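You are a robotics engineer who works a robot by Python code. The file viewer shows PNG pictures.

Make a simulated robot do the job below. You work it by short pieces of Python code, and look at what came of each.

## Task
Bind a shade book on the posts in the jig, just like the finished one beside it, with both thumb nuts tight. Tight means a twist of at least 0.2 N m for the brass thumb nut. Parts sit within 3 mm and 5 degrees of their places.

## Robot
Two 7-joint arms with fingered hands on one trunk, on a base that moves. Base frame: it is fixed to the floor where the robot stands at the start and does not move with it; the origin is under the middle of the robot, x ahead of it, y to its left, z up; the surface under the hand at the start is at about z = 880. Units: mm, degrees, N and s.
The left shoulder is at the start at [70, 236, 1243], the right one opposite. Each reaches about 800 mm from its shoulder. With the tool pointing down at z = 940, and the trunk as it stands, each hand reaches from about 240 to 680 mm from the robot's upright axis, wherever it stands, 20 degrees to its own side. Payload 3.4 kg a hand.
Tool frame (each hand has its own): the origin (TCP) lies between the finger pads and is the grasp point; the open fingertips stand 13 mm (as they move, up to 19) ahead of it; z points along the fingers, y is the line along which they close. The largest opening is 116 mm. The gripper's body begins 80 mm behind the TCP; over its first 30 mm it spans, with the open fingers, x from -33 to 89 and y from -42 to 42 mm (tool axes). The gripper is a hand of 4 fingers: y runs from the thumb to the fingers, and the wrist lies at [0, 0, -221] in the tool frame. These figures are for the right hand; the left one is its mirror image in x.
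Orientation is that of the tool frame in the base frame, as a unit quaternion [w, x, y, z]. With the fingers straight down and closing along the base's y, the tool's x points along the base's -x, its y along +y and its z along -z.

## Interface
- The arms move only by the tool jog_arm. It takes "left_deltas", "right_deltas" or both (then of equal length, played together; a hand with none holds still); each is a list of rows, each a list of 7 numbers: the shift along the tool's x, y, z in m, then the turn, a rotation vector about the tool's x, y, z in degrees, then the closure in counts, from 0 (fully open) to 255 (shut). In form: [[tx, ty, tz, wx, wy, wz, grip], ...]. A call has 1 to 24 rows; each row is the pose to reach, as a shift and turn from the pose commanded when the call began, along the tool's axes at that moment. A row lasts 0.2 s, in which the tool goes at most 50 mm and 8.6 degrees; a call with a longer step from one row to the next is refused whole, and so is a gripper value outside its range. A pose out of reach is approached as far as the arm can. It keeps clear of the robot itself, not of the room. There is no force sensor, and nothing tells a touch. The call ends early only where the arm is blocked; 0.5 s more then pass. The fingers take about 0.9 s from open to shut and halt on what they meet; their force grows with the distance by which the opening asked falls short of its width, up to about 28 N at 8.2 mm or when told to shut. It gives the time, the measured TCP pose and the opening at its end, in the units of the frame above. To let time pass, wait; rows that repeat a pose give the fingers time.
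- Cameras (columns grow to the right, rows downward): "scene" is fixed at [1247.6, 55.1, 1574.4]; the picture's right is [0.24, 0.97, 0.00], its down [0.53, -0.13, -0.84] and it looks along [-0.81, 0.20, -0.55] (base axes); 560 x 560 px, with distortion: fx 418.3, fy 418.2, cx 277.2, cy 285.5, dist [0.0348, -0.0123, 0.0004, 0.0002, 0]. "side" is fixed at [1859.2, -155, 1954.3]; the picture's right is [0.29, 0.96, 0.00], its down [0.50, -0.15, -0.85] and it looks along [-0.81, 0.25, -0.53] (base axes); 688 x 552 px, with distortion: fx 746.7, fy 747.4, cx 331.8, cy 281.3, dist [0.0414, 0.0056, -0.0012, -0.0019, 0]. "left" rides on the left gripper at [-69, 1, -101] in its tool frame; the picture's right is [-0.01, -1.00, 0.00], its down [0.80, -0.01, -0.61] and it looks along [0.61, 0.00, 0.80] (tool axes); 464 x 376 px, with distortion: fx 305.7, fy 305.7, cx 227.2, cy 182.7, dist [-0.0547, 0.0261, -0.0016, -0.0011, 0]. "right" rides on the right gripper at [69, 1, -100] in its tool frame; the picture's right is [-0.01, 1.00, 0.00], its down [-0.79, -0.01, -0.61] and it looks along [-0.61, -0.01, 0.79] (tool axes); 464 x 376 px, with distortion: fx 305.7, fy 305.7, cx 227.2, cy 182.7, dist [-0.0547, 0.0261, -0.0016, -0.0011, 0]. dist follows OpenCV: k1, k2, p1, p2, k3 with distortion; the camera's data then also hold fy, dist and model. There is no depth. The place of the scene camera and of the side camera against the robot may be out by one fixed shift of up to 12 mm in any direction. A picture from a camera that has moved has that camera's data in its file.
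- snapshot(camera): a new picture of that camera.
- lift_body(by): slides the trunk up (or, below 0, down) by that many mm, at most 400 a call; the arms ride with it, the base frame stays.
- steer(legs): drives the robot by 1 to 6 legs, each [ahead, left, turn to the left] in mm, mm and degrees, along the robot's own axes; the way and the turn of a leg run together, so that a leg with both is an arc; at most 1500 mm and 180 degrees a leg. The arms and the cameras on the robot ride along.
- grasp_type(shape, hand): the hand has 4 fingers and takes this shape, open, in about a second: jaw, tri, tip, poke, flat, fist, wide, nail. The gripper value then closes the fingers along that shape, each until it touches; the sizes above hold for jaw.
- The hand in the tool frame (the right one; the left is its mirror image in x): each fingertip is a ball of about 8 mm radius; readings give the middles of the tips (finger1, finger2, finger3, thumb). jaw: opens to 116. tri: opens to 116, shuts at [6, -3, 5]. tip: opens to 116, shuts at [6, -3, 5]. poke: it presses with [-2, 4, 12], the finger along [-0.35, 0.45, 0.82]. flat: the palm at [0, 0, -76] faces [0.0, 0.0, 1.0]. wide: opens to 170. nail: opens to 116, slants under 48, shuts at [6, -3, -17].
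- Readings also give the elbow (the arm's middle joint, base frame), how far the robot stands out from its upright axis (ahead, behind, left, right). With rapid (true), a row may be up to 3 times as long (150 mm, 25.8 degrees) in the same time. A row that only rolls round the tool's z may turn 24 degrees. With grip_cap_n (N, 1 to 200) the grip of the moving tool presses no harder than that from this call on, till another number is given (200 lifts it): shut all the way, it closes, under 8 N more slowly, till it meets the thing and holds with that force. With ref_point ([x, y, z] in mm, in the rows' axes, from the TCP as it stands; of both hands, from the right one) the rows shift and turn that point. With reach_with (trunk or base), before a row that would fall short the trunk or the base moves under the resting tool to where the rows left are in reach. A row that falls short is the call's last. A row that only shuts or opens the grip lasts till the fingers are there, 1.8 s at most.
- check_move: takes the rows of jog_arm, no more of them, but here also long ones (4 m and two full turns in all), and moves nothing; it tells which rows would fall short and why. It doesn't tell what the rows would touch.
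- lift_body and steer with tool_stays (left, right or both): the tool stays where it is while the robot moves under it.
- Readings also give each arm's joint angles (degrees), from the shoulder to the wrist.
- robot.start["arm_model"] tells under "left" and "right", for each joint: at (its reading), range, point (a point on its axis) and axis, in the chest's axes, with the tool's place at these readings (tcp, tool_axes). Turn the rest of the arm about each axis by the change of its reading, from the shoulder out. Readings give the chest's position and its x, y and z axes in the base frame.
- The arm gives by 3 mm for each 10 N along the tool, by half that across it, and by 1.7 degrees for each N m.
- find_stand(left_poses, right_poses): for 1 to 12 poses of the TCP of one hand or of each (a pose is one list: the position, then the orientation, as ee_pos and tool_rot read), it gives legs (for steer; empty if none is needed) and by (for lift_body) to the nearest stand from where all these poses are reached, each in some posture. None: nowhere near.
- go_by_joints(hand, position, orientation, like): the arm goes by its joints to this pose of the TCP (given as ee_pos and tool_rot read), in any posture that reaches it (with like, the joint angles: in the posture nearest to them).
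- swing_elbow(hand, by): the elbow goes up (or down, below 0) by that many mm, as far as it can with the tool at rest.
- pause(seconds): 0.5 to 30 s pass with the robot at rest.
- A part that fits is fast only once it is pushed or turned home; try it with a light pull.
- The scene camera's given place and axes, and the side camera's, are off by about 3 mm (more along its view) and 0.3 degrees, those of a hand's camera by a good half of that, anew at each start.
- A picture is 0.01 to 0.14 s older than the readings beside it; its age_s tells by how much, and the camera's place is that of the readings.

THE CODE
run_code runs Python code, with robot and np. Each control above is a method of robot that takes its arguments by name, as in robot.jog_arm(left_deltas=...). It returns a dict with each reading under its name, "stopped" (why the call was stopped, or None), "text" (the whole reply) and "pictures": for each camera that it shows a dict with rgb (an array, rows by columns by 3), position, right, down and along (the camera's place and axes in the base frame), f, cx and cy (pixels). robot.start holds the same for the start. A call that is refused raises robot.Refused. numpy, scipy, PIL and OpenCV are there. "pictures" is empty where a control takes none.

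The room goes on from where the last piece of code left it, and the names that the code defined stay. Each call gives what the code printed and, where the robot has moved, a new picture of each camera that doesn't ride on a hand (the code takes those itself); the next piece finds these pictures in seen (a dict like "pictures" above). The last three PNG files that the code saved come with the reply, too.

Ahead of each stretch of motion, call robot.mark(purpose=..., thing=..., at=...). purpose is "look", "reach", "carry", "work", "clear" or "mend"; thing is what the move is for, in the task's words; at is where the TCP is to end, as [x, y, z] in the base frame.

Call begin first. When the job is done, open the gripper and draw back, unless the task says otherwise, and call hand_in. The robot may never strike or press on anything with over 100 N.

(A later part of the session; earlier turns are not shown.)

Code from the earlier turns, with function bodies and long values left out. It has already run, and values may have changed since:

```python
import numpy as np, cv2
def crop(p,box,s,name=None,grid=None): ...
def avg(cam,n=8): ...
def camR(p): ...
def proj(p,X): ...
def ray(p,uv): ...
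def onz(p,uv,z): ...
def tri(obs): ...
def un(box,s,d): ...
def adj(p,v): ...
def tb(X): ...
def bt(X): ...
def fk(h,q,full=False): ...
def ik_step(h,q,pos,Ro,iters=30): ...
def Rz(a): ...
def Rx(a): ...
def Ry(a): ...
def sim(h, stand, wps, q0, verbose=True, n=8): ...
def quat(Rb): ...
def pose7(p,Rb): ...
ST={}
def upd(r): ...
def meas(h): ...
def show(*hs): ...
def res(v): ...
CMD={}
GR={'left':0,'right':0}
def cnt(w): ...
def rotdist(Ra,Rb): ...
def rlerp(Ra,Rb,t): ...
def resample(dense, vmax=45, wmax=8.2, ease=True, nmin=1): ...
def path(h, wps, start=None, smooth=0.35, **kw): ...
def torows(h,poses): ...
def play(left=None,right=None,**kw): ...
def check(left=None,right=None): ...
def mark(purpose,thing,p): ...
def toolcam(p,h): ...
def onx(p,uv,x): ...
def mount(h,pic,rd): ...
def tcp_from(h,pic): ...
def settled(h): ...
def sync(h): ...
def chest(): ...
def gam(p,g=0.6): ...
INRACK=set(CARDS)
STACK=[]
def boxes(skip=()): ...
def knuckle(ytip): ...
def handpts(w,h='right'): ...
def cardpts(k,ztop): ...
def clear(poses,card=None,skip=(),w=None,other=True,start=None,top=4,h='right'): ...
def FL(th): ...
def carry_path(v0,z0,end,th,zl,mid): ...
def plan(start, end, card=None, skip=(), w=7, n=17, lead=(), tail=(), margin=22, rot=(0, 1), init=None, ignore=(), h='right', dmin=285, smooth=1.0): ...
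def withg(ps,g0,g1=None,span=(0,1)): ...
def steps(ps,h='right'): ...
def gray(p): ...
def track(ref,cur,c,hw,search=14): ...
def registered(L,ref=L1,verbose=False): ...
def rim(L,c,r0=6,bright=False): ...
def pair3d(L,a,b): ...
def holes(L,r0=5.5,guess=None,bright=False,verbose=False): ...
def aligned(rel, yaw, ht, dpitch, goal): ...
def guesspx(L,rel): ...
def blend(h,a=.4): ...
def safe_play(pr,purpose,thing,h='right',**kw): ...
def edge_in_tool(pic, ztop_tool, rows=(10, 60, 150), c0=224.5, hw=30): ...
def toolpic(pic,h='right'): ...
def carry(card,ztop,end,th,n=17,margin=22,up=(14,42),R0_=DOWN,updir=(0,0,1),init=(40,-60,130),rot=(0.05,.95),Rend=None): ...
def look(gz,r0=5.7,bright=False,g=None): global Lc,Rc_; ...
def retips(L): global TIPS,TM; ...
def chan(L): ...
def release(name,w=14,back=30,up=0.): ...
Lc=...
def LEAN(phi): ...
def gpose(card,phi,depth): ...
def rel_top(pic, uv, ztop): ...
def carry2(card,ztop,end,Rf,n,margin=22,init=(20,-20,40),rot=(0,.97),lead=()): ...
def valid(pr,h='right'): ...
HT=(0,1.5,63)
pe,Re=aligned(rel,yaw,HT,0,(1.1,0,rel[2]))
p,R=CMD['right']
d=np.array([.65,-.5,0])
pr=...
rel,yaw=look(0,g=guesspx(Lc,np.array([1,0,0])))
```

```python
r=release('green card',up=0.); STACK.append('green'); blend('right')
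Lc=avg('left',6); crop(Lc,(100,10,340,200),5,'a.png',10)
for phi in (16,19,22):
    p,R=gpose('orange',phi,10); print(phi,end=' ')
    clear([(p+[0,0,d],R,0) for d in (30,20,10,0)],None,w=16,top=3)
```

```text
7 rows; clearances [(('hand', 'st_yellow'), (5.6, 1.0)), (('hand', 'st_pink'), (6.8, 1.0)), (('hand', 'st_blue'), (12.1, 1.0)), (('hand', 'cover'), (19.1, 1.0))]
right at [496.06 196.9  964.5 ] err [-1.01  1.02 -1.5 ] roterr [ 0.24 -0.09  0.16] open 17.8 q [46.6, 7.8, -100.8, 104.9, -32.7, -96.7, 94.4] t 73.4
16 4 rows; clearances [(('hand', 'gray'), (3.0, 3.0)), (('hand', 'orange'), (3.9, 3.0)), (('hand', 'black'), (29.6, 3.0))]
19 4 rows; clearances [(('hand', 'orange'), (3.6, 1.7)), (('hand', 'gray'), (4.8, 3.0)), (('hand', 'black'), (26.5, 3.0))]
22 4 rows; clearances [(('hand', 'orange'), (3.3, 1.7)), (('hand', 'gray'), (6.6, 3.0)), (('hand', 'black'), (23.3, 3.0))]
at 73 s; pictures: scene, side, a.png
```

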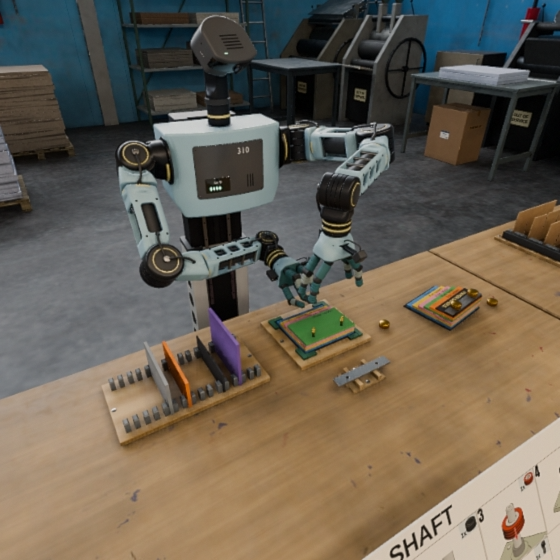

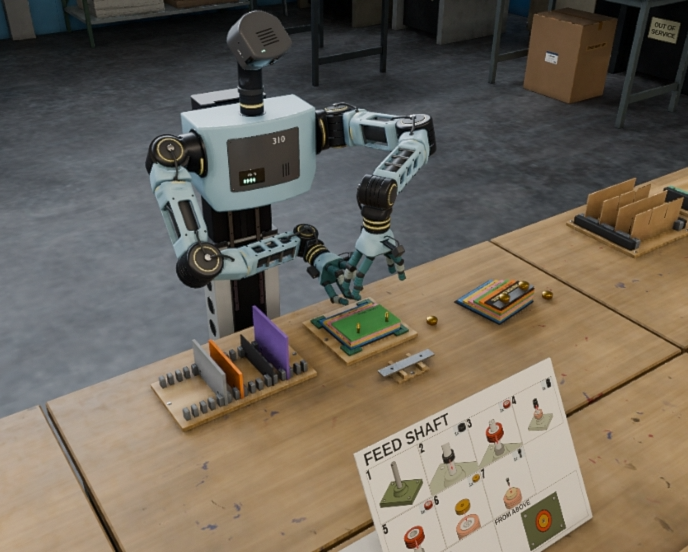

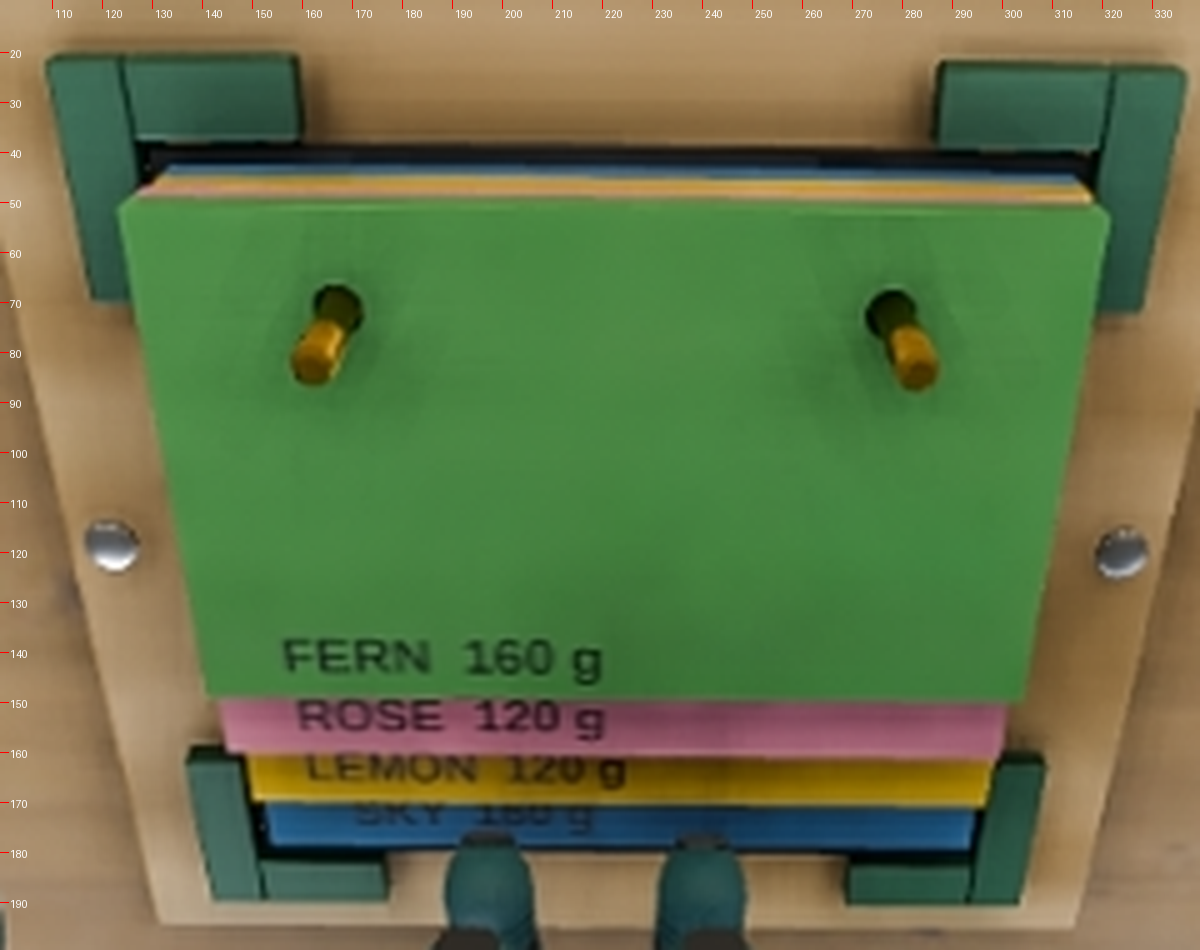

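```python
gp,Rg_=gpose('orange',20,10.5); end=gp+[-1,1,30]; print(gp)
pr=withg(plan(CMD['right'],(end,Rg_),None,w=17,n=15,tail=[(end+[0,4,8],Rg_)],rot=(0.0,1),init=(30,0,90),margin=21),GR['right'])
steps(pr); clear(pr,None,top=5)
for p,R,g in pr: print(p,R[:,2])
if valid(pr):
    r=safe_play(pr,'reach','orange card')
    if r:
        blend('right'); print(CMD['right'][0],settled('right')[0])
        Rp=avg('right',6); crop(Rp,(0,0,464,376),3,'a.png',20)
```

```text
[ 538.   -167.39  955.2 ]
max step 30.65063471164723 7.768142140036498
17 rows; clearances [(('hand', 'orange'), (11.0, 16.0)), (('hand', 'gray'), (14.2, 16.0)), (('hand', 'purple'), (19.1, 8.3)), (('hand', 'st_green'), (32.7, 0.0)), (('hand', 'st_pink'), (34.5, 0.0))]
[502.67 169.57 979.92] [ 0.95  0.05 -0.3 ]
[508.52 142.84 993.35] [ 0.92  0.08 -0.39]
[ 514.04  116.16 1006.24] [ 0.88  0.11 -0.47]
[ 519.09   89.54 1018.28] [ 0.83  0.14 -0.55]
[ 523.47   63.   1029.16] [ 0.77  0.15 -0.62]
[ 526.99   36.58 1038.56] [ 0.7   0.14 -0.69]
[ 529.79   10.45 1045.98] [ 0.64  0.13 -0.76]
[ 531.97  -15.2  1050.92] [ 0.56  0.11 -0.82]
[ 533.64  -40.17 1052.81] [ 0.49  0.08 -0.87]
[ 534.87  -64.26 1050.99] [ 0.41  0.04 -0.91]
[ 535.75  -86.91 1045.65] [ 0.33 -0.01 -0.94]
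[ 536.34 -107.6  1037.1 ] [ 0.26 -0.06 -0.96]
[ 536.71 -125.97 1026.5 ] [ 0.19 -0.13 -0.97]
[ 536.9  -141.56 1014.94] [ 0.12 -0.19 -0.97]
[ 536.98 -153.9  1003.48] [ 0.06 -0.27 -0.96]
[ 537.   -162.39  993.2 ] [ 0.   -0.34 -0.94]
[ 537.   -166.39  985.2 ] [ 0.   -0.34 -0.94]
right at [ 535.91 -168.67  984.7 ] err [-1.09 -2.28 -0.5 ] roterr [-0.04 -0.08 -0.18] open 18.5 q [85.7, 47.1, -92.8, 95.0, 71.8, -97.9, -46.8] t 77.8
[ 536.77 -167.34  985.43] [ 536.96 -168.87  986.87]
at 78 s; pictures: scene, side, a.png
```

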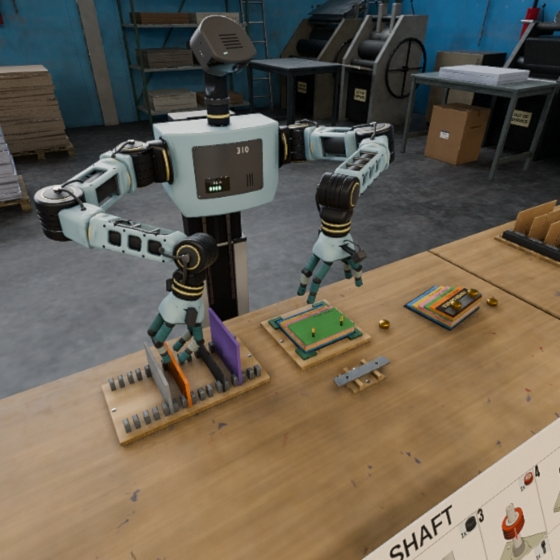

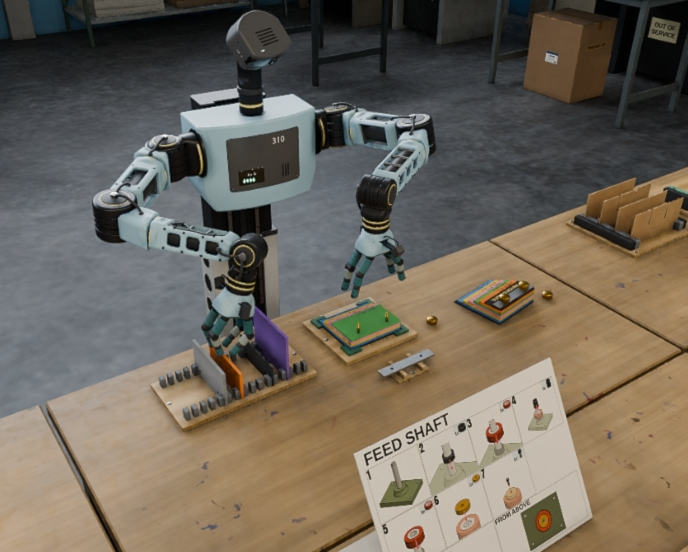

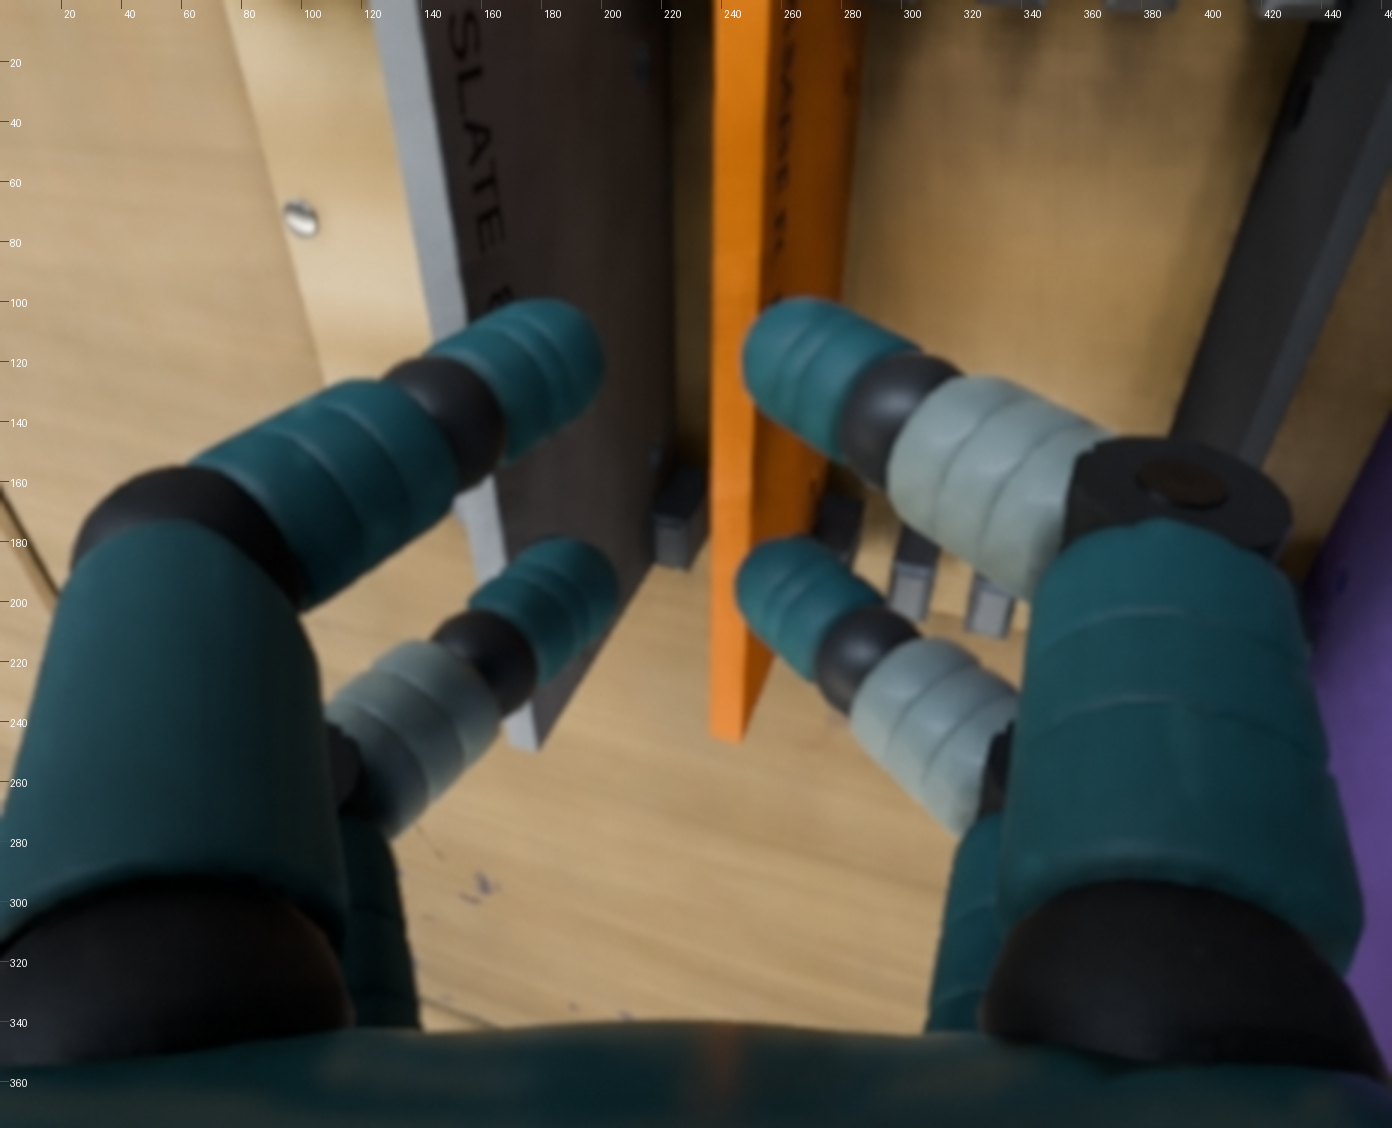

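```python
E=[rel_top(Rp,uv,961) for uv in [(237.5,5),(256,5),(236.3,245),(247,246.5)]]; print(E)
print('gray',[rel_top(Rp,uv,977) for uv in [(139.5,5),(179.5,249)]])
dv=np.mean([e[1] for e in E])+5*np.sin(np.radians(20)); du=np.mean([e[0] for e in E[2:]])-72.5; print(du,dv)
if abs(dv)<4 and abs(du)<4:
    p=CMD['right'][0]; gp=np.array([p[0]+du,p[1]+dv,955.2])
    pr=path('right',[((gp[0],gp[1],975),Rg_),(gp,Rg_)],vmax=10); pr+=[(gp,Rg_,255)]
    r=safe_play(pr,'reach','orange card',grip_cap_n=20); print(ST['right_fingertips'])
    Rg=avg('right',4); crop(Rg,(0,0,464,376),2,'b.png',20)
    if 3<ST['right_opening']<8:
        mid=CMD['right'][0]+5*CMD['right'][1][:,2]
        pr=[(mid+[0,dv_,lift]-5*LEAN(phi)[:,2],LEAN(phi),255) for lift,phi,dv_ in [(6,18,0),(15,14,0),(25,10,0),(36,7,1),(46,4,3)]]
        clear(pr,None,w=5,skip=('orange',),top=2)
        r=safe_play(pr,'carry','orange card'); print(ST['right_fingertips'])
        Rg=avg('right',6); crop(Rg,(0,0,464,376),3,'a.png',20)
```

```text
[array([-54.25,  -3.58, -25.15]), array([-54.49,   3.29, -25.15]), array([ 73.63,  -2.96, -25.15]), array([ 72.39,   3.82, -25.15])]
gray [array([-55.24, -33.97,  -9.15]), array([ 71.55, -33.17,  -9.15])]
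0.5085442229305528 1.8534396999197962
right at [ 537.32 -165.76  956.2 ] err [ 0.04 -0.27  1.  ] roterr [0.21 0.07 0.25] open 6.9 q [82.5, 45.7, -93.8, 93.2, 69.7, -94.6, -46.6] t 80.7
[[19.4, 9.0, 3.3], [-18.6, 9.3, 3.4], [-19.1, -8.7, 2.6], [19.2, -8.4, 3.0]]
5 rows; clearances [(('hand', 'gray'), (11.0, 0.0)), (('hand', 'black'), (33.1, 0.0))]
right at [ 538.   -161.79  999.6 ] err [ 0.72  2.07 -1.89] roterr [-0.28  0.07  0.36] open 7.4 q [83.6, 53.3, -85.3, 93.8, 82.6, -92.1, -55.0] t 83.0
[[19.4, 9.0, 3.3], [-18.6, 9.3, 3.4], [-18.8, -7.7, 3.1], [19.2, -8.4, 3.0]]
at 83 s; pictures: scene, side, b.png, a.png
```

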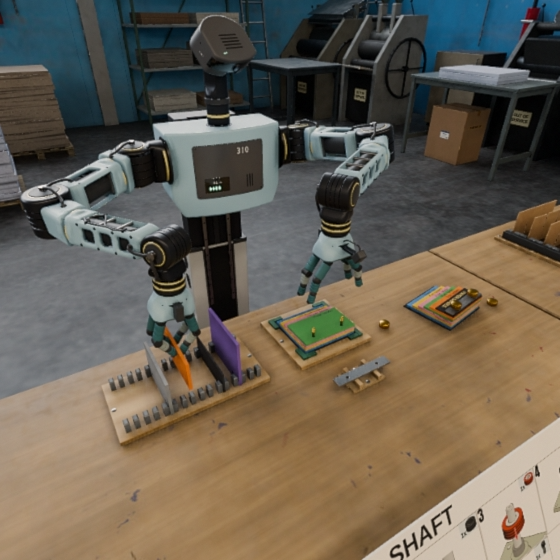

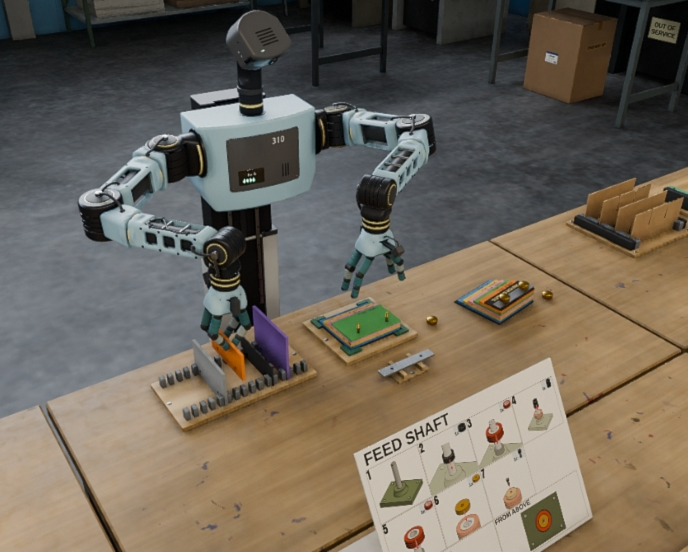

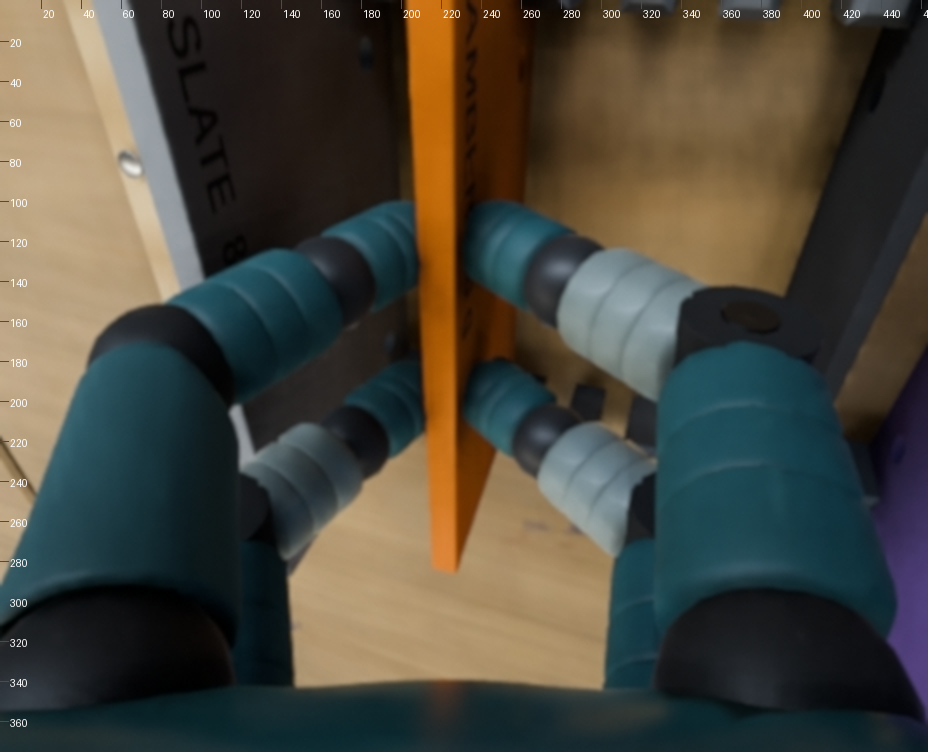

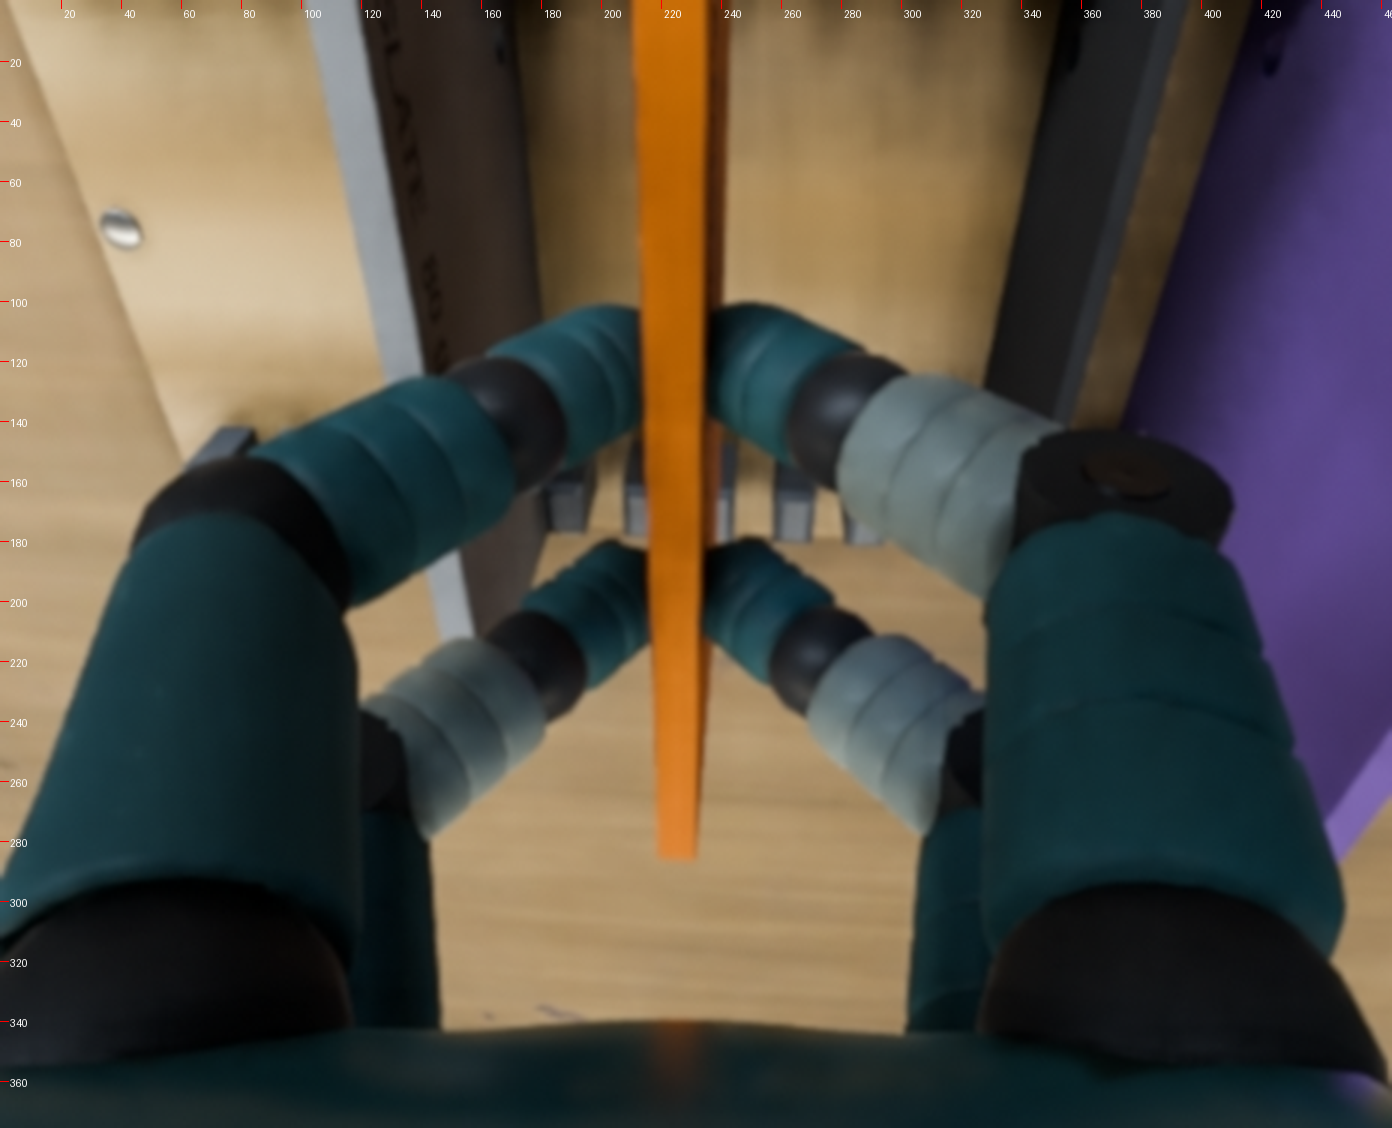

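```python
INRACK.discard('orange'); blend('right')
pr=carry2('orange',-4.5,(539.5,195.5,976.5),FL(14),n=16,init=(20,-40,110),rot=(0.03,.97))
for p,R,g in pr: print(p,R[:,2])
print(robot.check_move(right_deltas=torows('right',pr))['text'],valid(pr))
```

```text
max step 37.74501788037112 7.166493693047736
18 rows; clearances [(('card', 'post150.5'), (9.0, 17.0)), (('card', 'post234.5'), (9.0, 17.0)), (('card', 'purple'), (15.6, 2.3)), (('hand', 'st_pink'), (19.5, 17.0)), (('hand', 'st_green'), (20.3, 17.0)), (('hand', 'st_yellow'), (26.0, 17.0))]
[ 537.07 -143.22 1033.21] [ 0.03 -0.04 -1.  ]
[ 536.39 -122.9  1062.91] [ 0.1   0.02 -0.99]
[ 535.65 -101.76 1087.83] [ 0.17  0.08 -0.98]
[ 534.81  -79.37 1105.45] [ 0.24  0.13 -0.96]
[ 533.84  -56.2  1113.42] [ 0.32  0.17 -0.93]
[ 532.7   -32.53 1113.61] [ 0.4  0.2 -0.9]
[ 531.36   -8.68 1107.68] [ 0.47  0.23 -0.85]
[ 529.75   15.07 1097.19] [ 0.55  0.24 -0.8 ]
[ 527.84   38.42 1083.57] [ 0.62  0.25 -0.74]
[ 525.56   61.08 1068.19] [ 0.69  0.24 -0.68]
[ 522.84   82.73 1052.39] [ 0.75  0.23 -0.62]
[ 519.8   103.09 1037.46] [ 0.81  0.21 -0.55]
[ 518.71  122.82 1024.22] [ 0.86  0.17 -0.48]
[ 521.65  142.39 1013.16] [ 0.9   0.13 -0.41]
[ 526.89  160.66 1003.11] [ 0.94  0.09 -0.34]
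[532.73 176.45 992.93] [ 0.96  0.03 -0.27]
[537.5 188.5 981.5] [ 0.97  0.   -0.24]
[539.5 195.5 976.5] [ 0.97  0.   -0.24]
every row is in reach
right fingertips at the last pose, as now bent (base frame): [[459.0, 363.0, 984.0], [471.0, 327.0, 984.0], [466.0, 325.0, 968.0], [455.0, 362.0, 968.0]] True
at 83 s; pictures: scene, side
```

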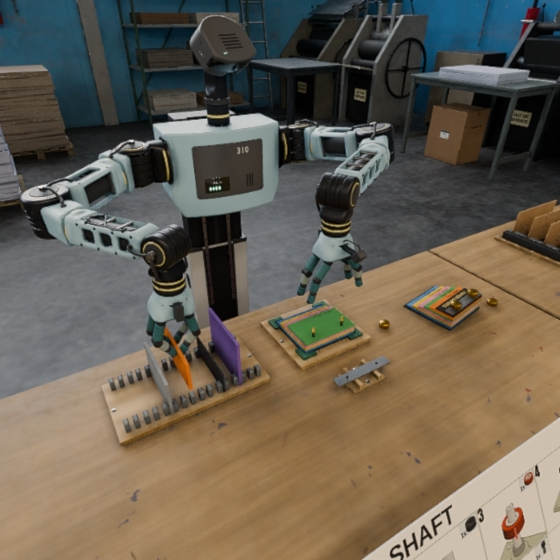

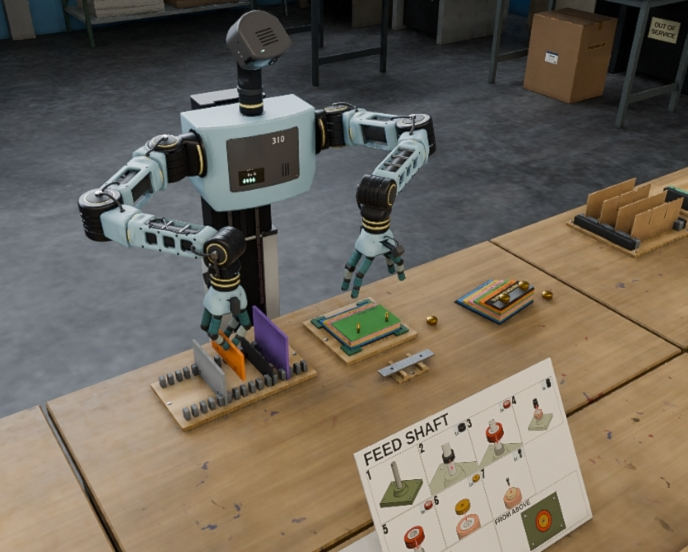

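```python
r=safe_play(pr,'carry','orange card')
rel,yaw=look(16)
```

```text
right at [539.56 196.96 976.1 ] err [ 0.06  1.46 -0.4 ] roterr [-0.26  0.27 -0.  ] open 7.4 q [51.5, 7.7, -97.8, 101.2, -25.8, -91.6, 94.1] t 87.9
px [284.85  95.51] 5.84 [154.73  93.66] 5.93 top-face mid rel tips [-0.16  1.46 19.24] yaw -0.28
at 88 s; pictures: scene, side, a.png, b.png
```

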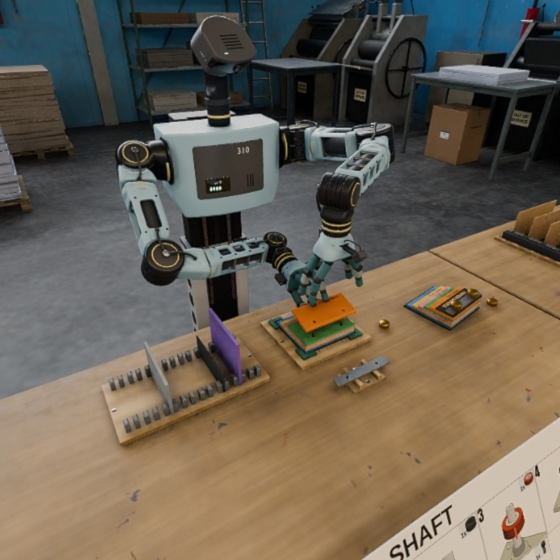

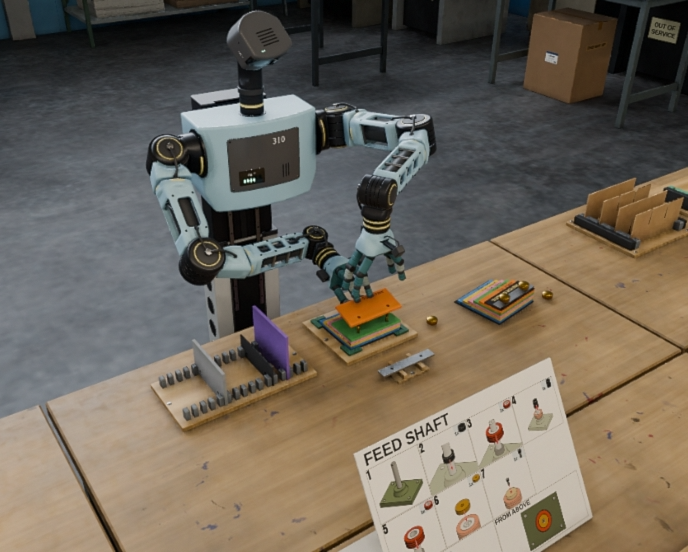

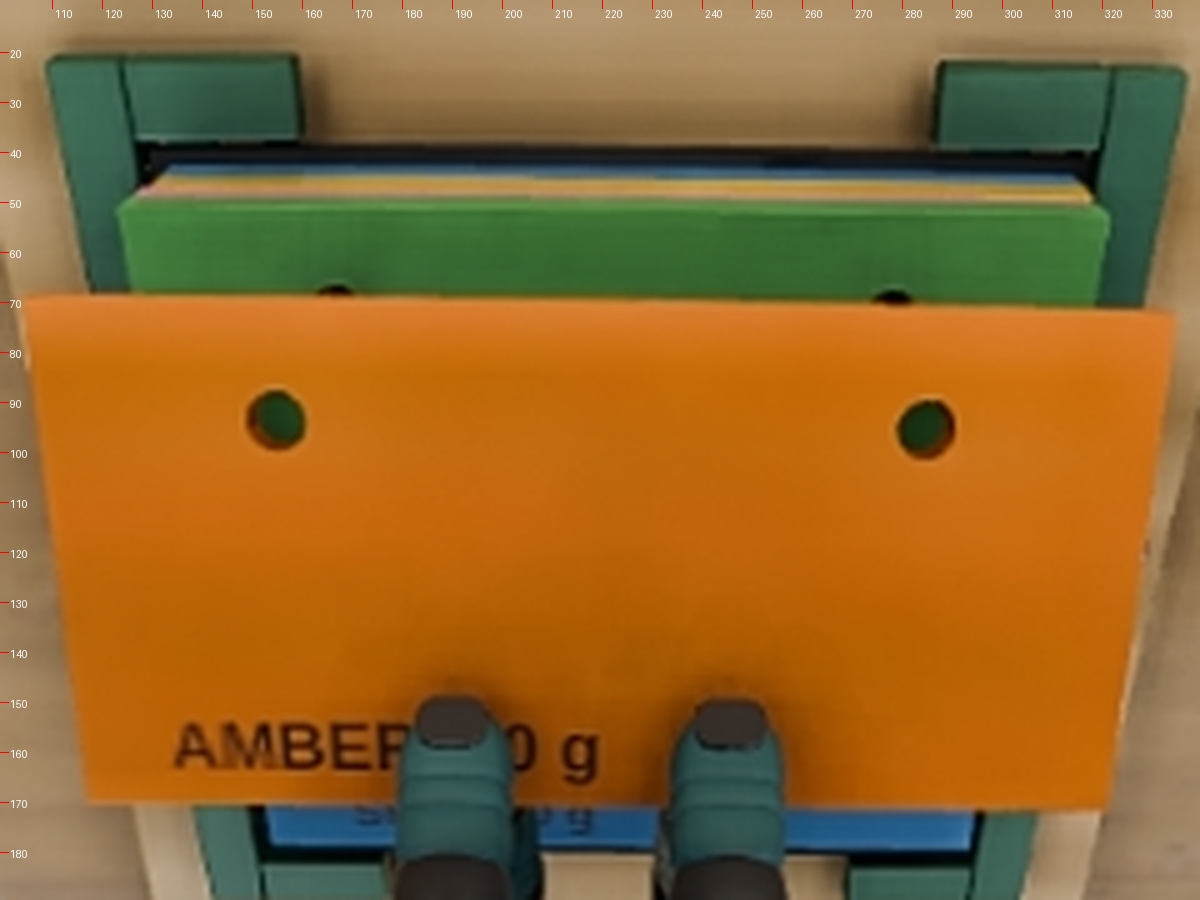

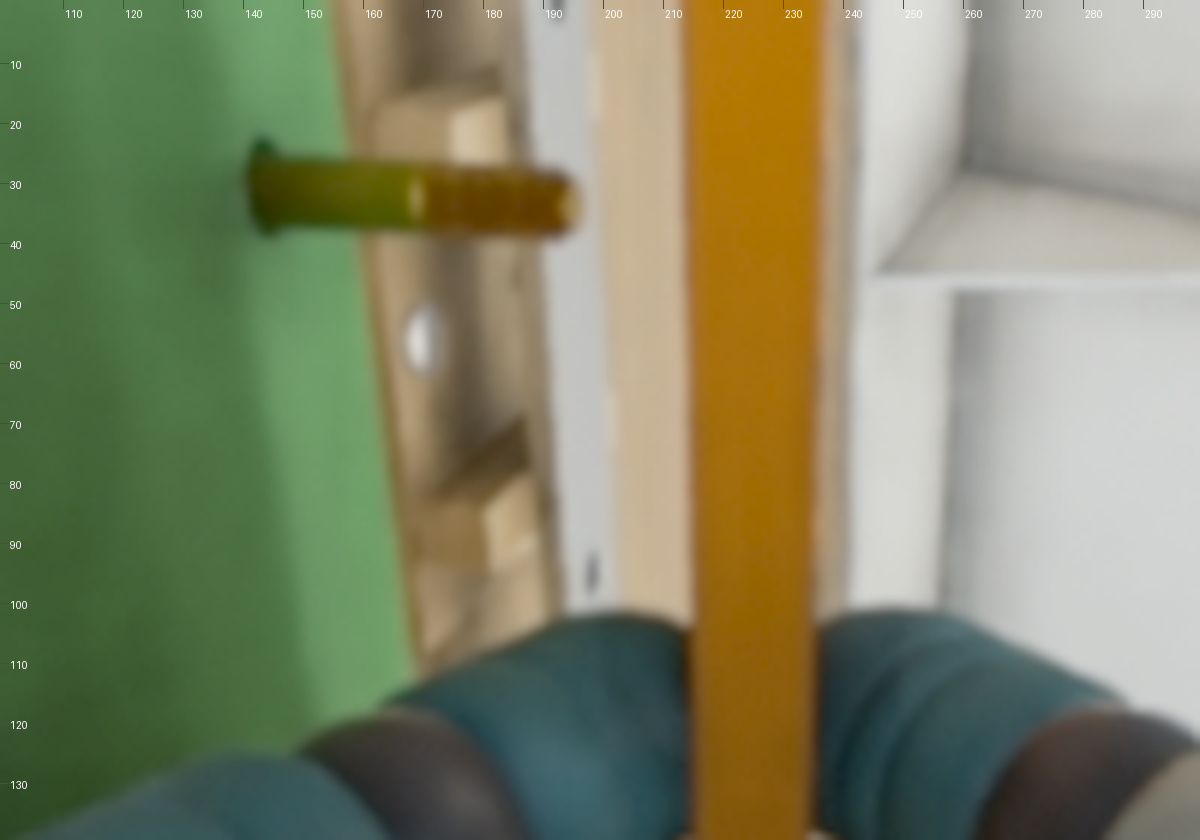

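```python
HT=(0,3,49.5)
pe,Re=aligned(rel,yaw,HT,0,(1.4,0,rel[2]))
pr=[(pe-[0,0,d],Re,255) for d in (2.5,6,8.5)]
r=safe_play(pr,'carry','orange card')
rel,yaw=look(10)
```

```text
right at [540.75 195.03 967.9 ] err [-0.31  1.23 -0.1 ] roterr [-0.26  0.27 -0.29] open 6.8 q [50.9, 7.9, -98.2, 100.2, -26.5, -90.8, 95.0] t 88.9
px [286.17  89.97] 5.63 [159.86  87.73] 5.69 top-face mid rel tips [ 0.62 -0.6  11.2 ] yaw -0.47
at 89 s; pictures: scene, side, a.png, b.png
```

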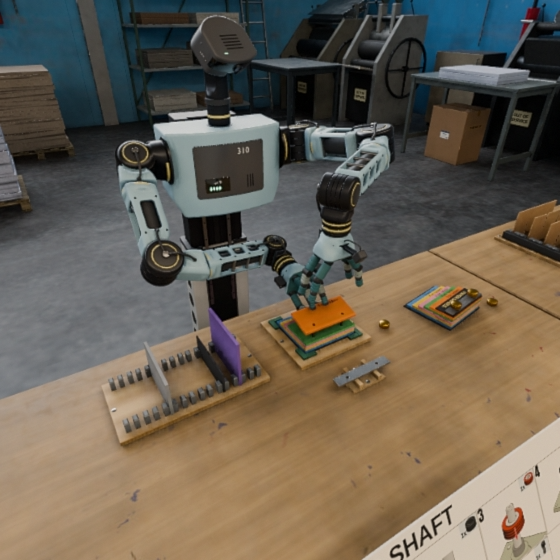

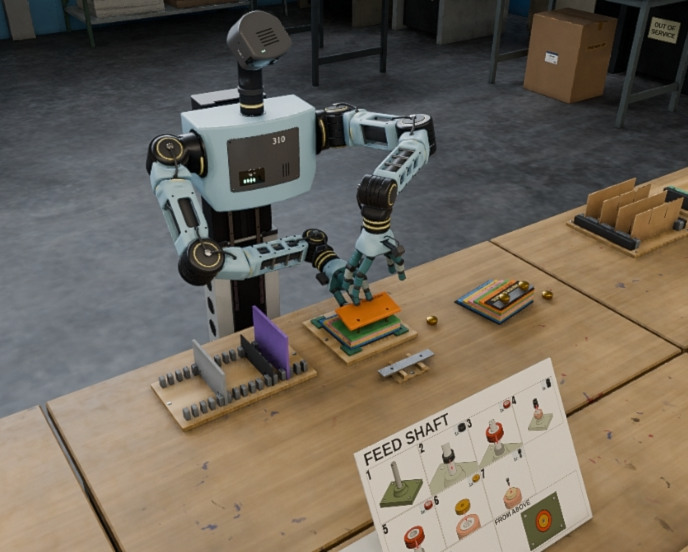

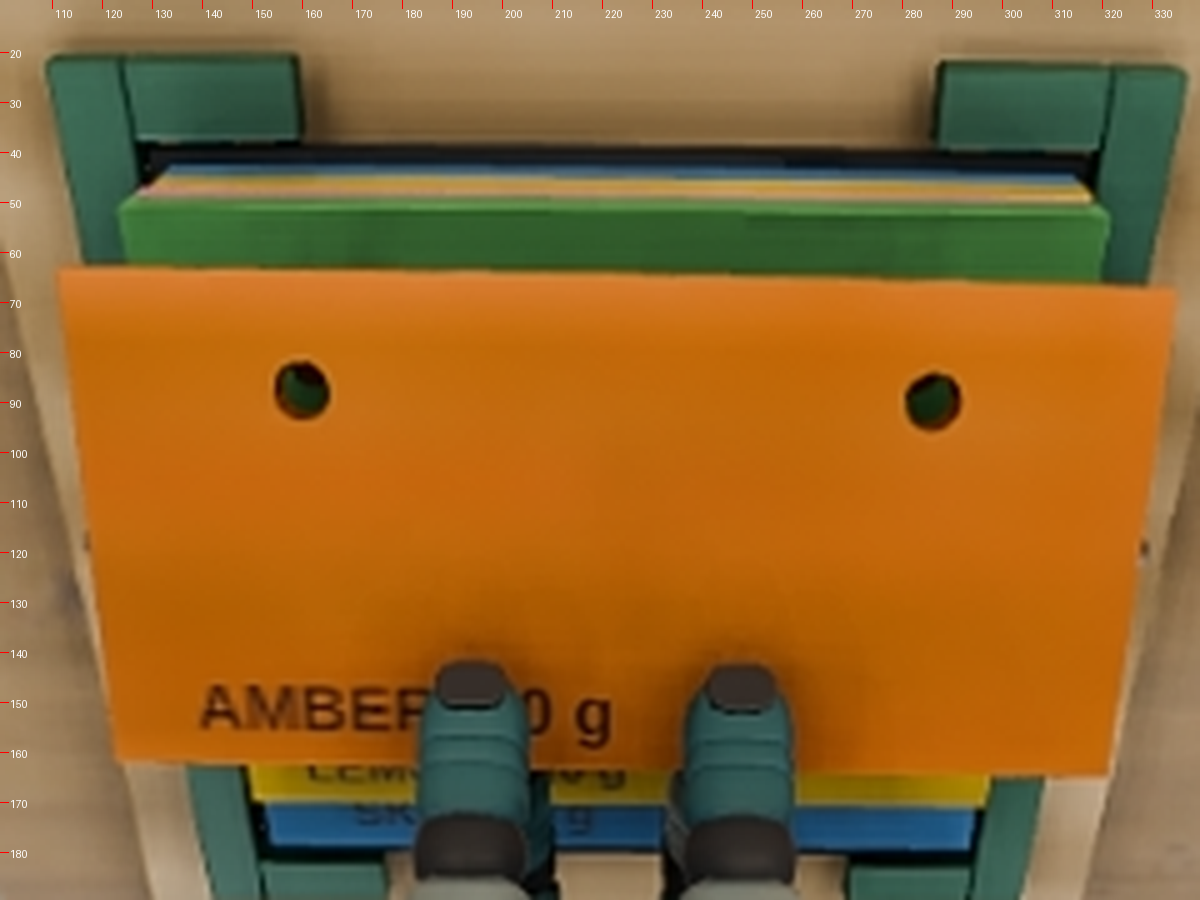

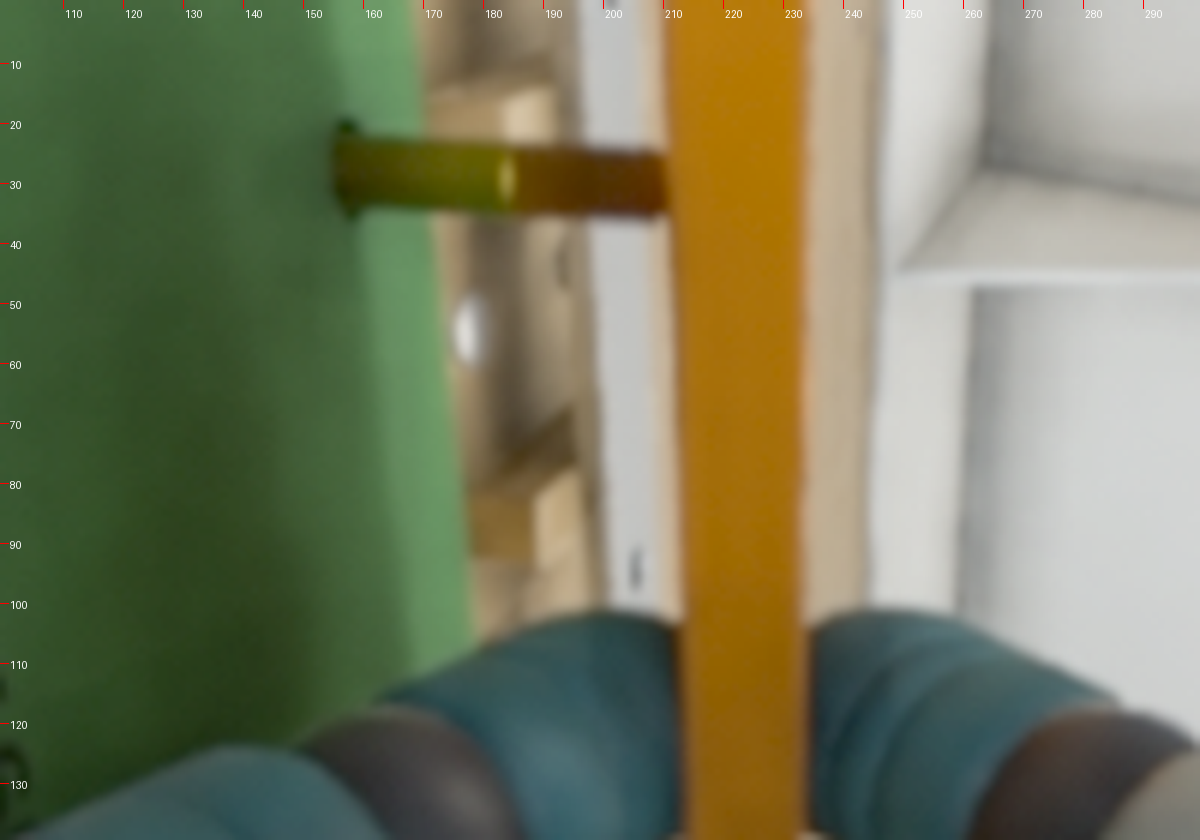

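```python
pe,Re=aligned(rel,yaw*.8,HT,0,(1.7,-0.1,rel[2]))
pr=[(pe-[0,0,.8],Re,255),(pe-[0,0,3],Re,255),(pe-[0,0,5.5],Re,255),(pe+[0,0,-7],Ry(1.5)@Re,255),(pe+[.2,0,-7],Ry(4)@Re,255)]
clear([(p+[0,0,-.3],R,g) for p,R,g in pr[-3:]],None,w=13)
r=safe_play(pr,'carry','orange card')
rel,yaw=look(0,g=guesspx(Lc,np.array([1,0,1])))
```

```text
3 rows; clearances [(('hand', 'st_pink'), (2.3, 0.0)), (('hand', 'st_green'), (2.9, 1.0)), (('hand', 'st_yellow'), (8.1, 1.0)), (('hand', 'st_blue'), (15.1, 1.0))]
right at [542.2  193.96 961.  ] err [-0.14 -0.01  0.  ] roterr [-0.14 -0.19 -0.32] open 6.9 q [51.4, 8.5, -97.4, 100.9, -22.4, -89.7, 94.2] t 90.3
px [285.1   84.46] 5.54 [162.57  83.07] 5.51 top-face mid rel tips [ 1.61 -0.99  3.1 ] yaw -0.12
at 90 s; pictures: scene, side, a.png, b.png
```

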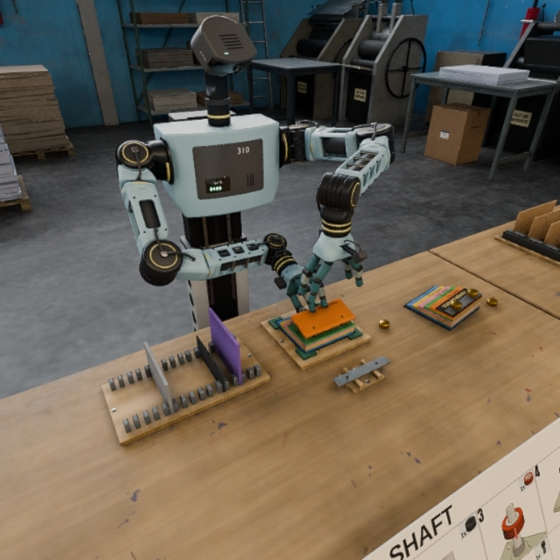

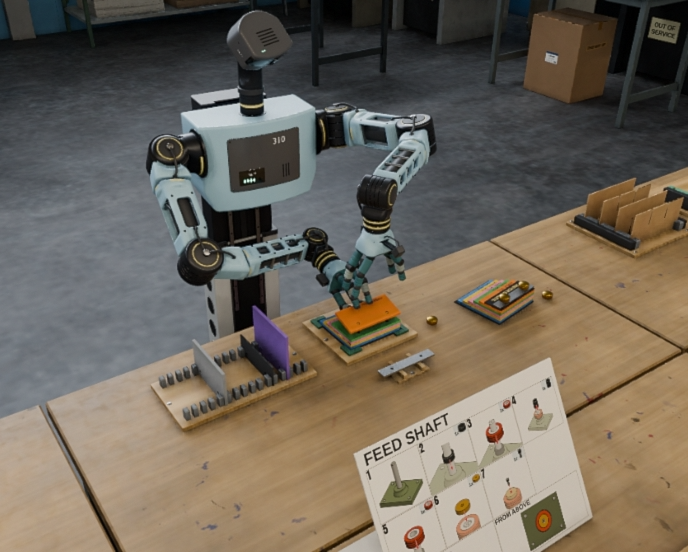

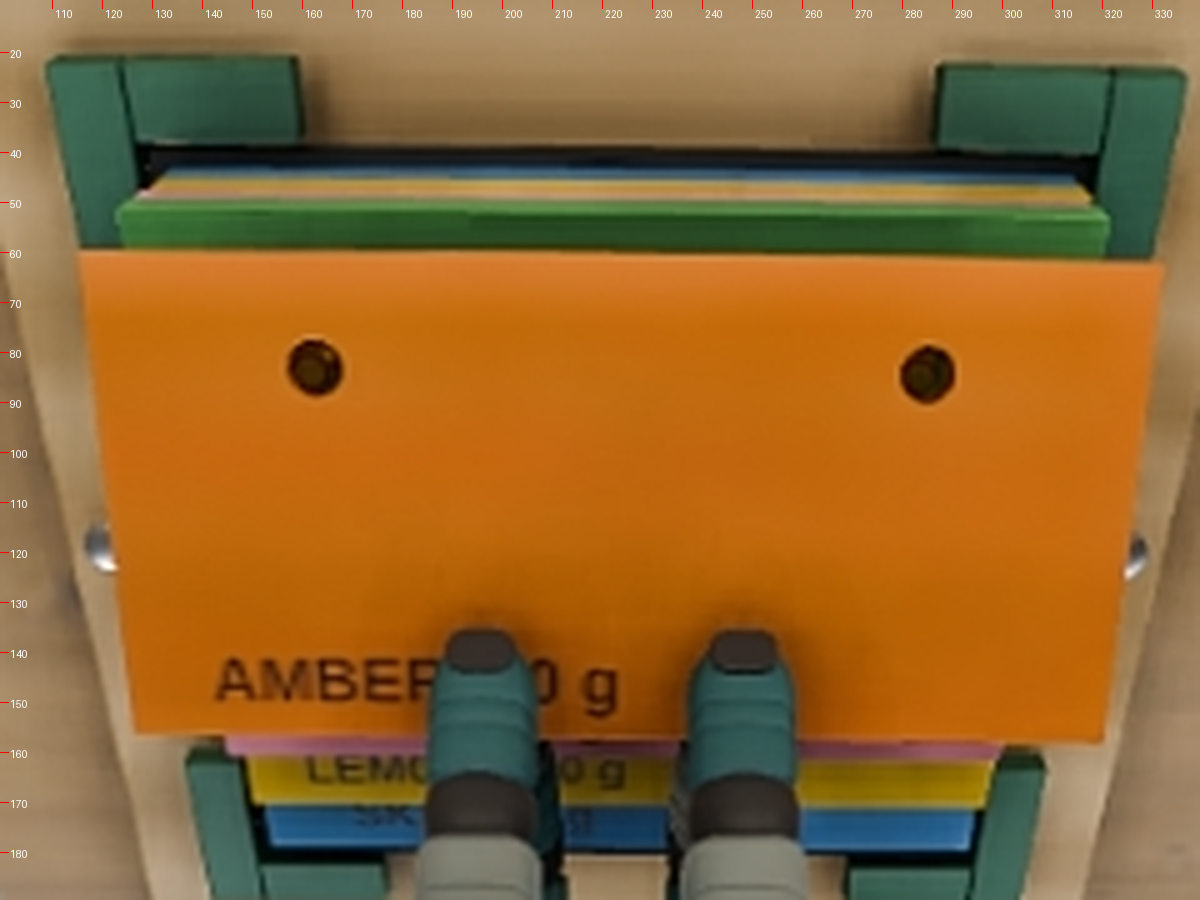

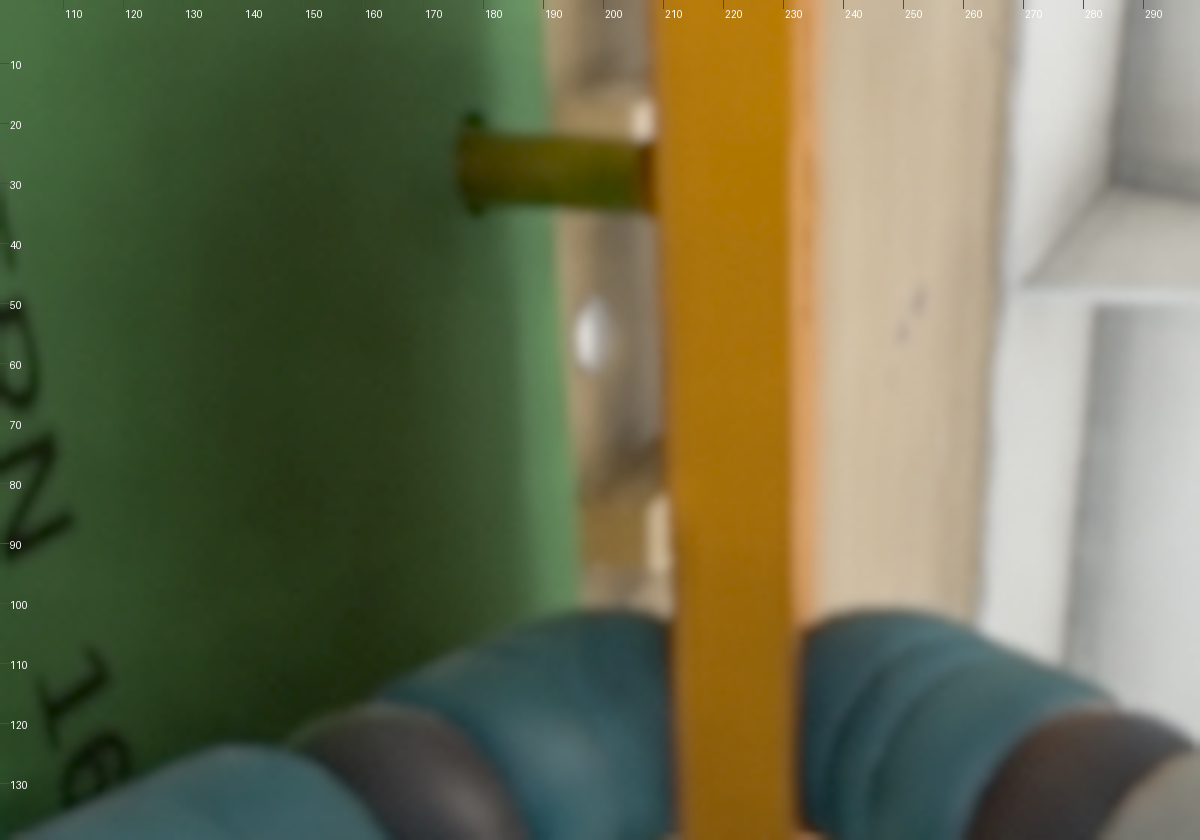

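```python
r=release('orange card',w=13,up=0.5,back=28); STACK.append('orange'); blend('right')
Lc=avg('left',8); crop(Lc,(100,10,340,200),5,'a.png',10); L6=Lc
Rc_=avg('right',6); crop(gam(Rc_),(0,0,300,240),4,'b.png',10)
for phi in (-26,-29,-32):
    p,R=gpose('black',phi,12); print(phi,end=' ')
    clear([(p+[0,0,d],R,0) for d in (60,50,40,30,20,10,0)],None,w=13,top=3)
```

```text
7 rows; clearances [(('hand', 'st_green'), (5.6, 1.0)), (('hand', 'st_pink'), (5.8, 1.0)), (('hand', 'st_yellow'), (10.9, 1.0)), (('hand', 'st_blue'), (17.9, 1.0))]
right at [513.8 193.7 968.1] err [-0.54 -0.27  0.6 ] roterr [-0.03 -0.14 -0.04] open 14.7 q [50.0, 9.0, -98.1, 106.0, -24.0, -94.3, 92.9] t 92.3
-26 7 rows; clearances [(('hand', 'purple'), (3.3, 6.0)), (('hand', 'black'), (3.5, 4.3)), (('hand', 'rack'), (25.6, 6.0))]
-29 7 rows; clearances [(('hand', 'black'), (3.2, 6.0)), (('hand', 'purple'), (6.3, 6.0)), (('hand', 'rack'), (25.0, 6.0))]
-32 7 rows; clearances [(('hand', 'black'), (2.8, 6.0)), (('hand', 'purple'), (9.3, 6.0)), (('hand', 'rack'), (24.3, 6.0))]
at 92 s; pictures: scene, side, a.png, b.png
```

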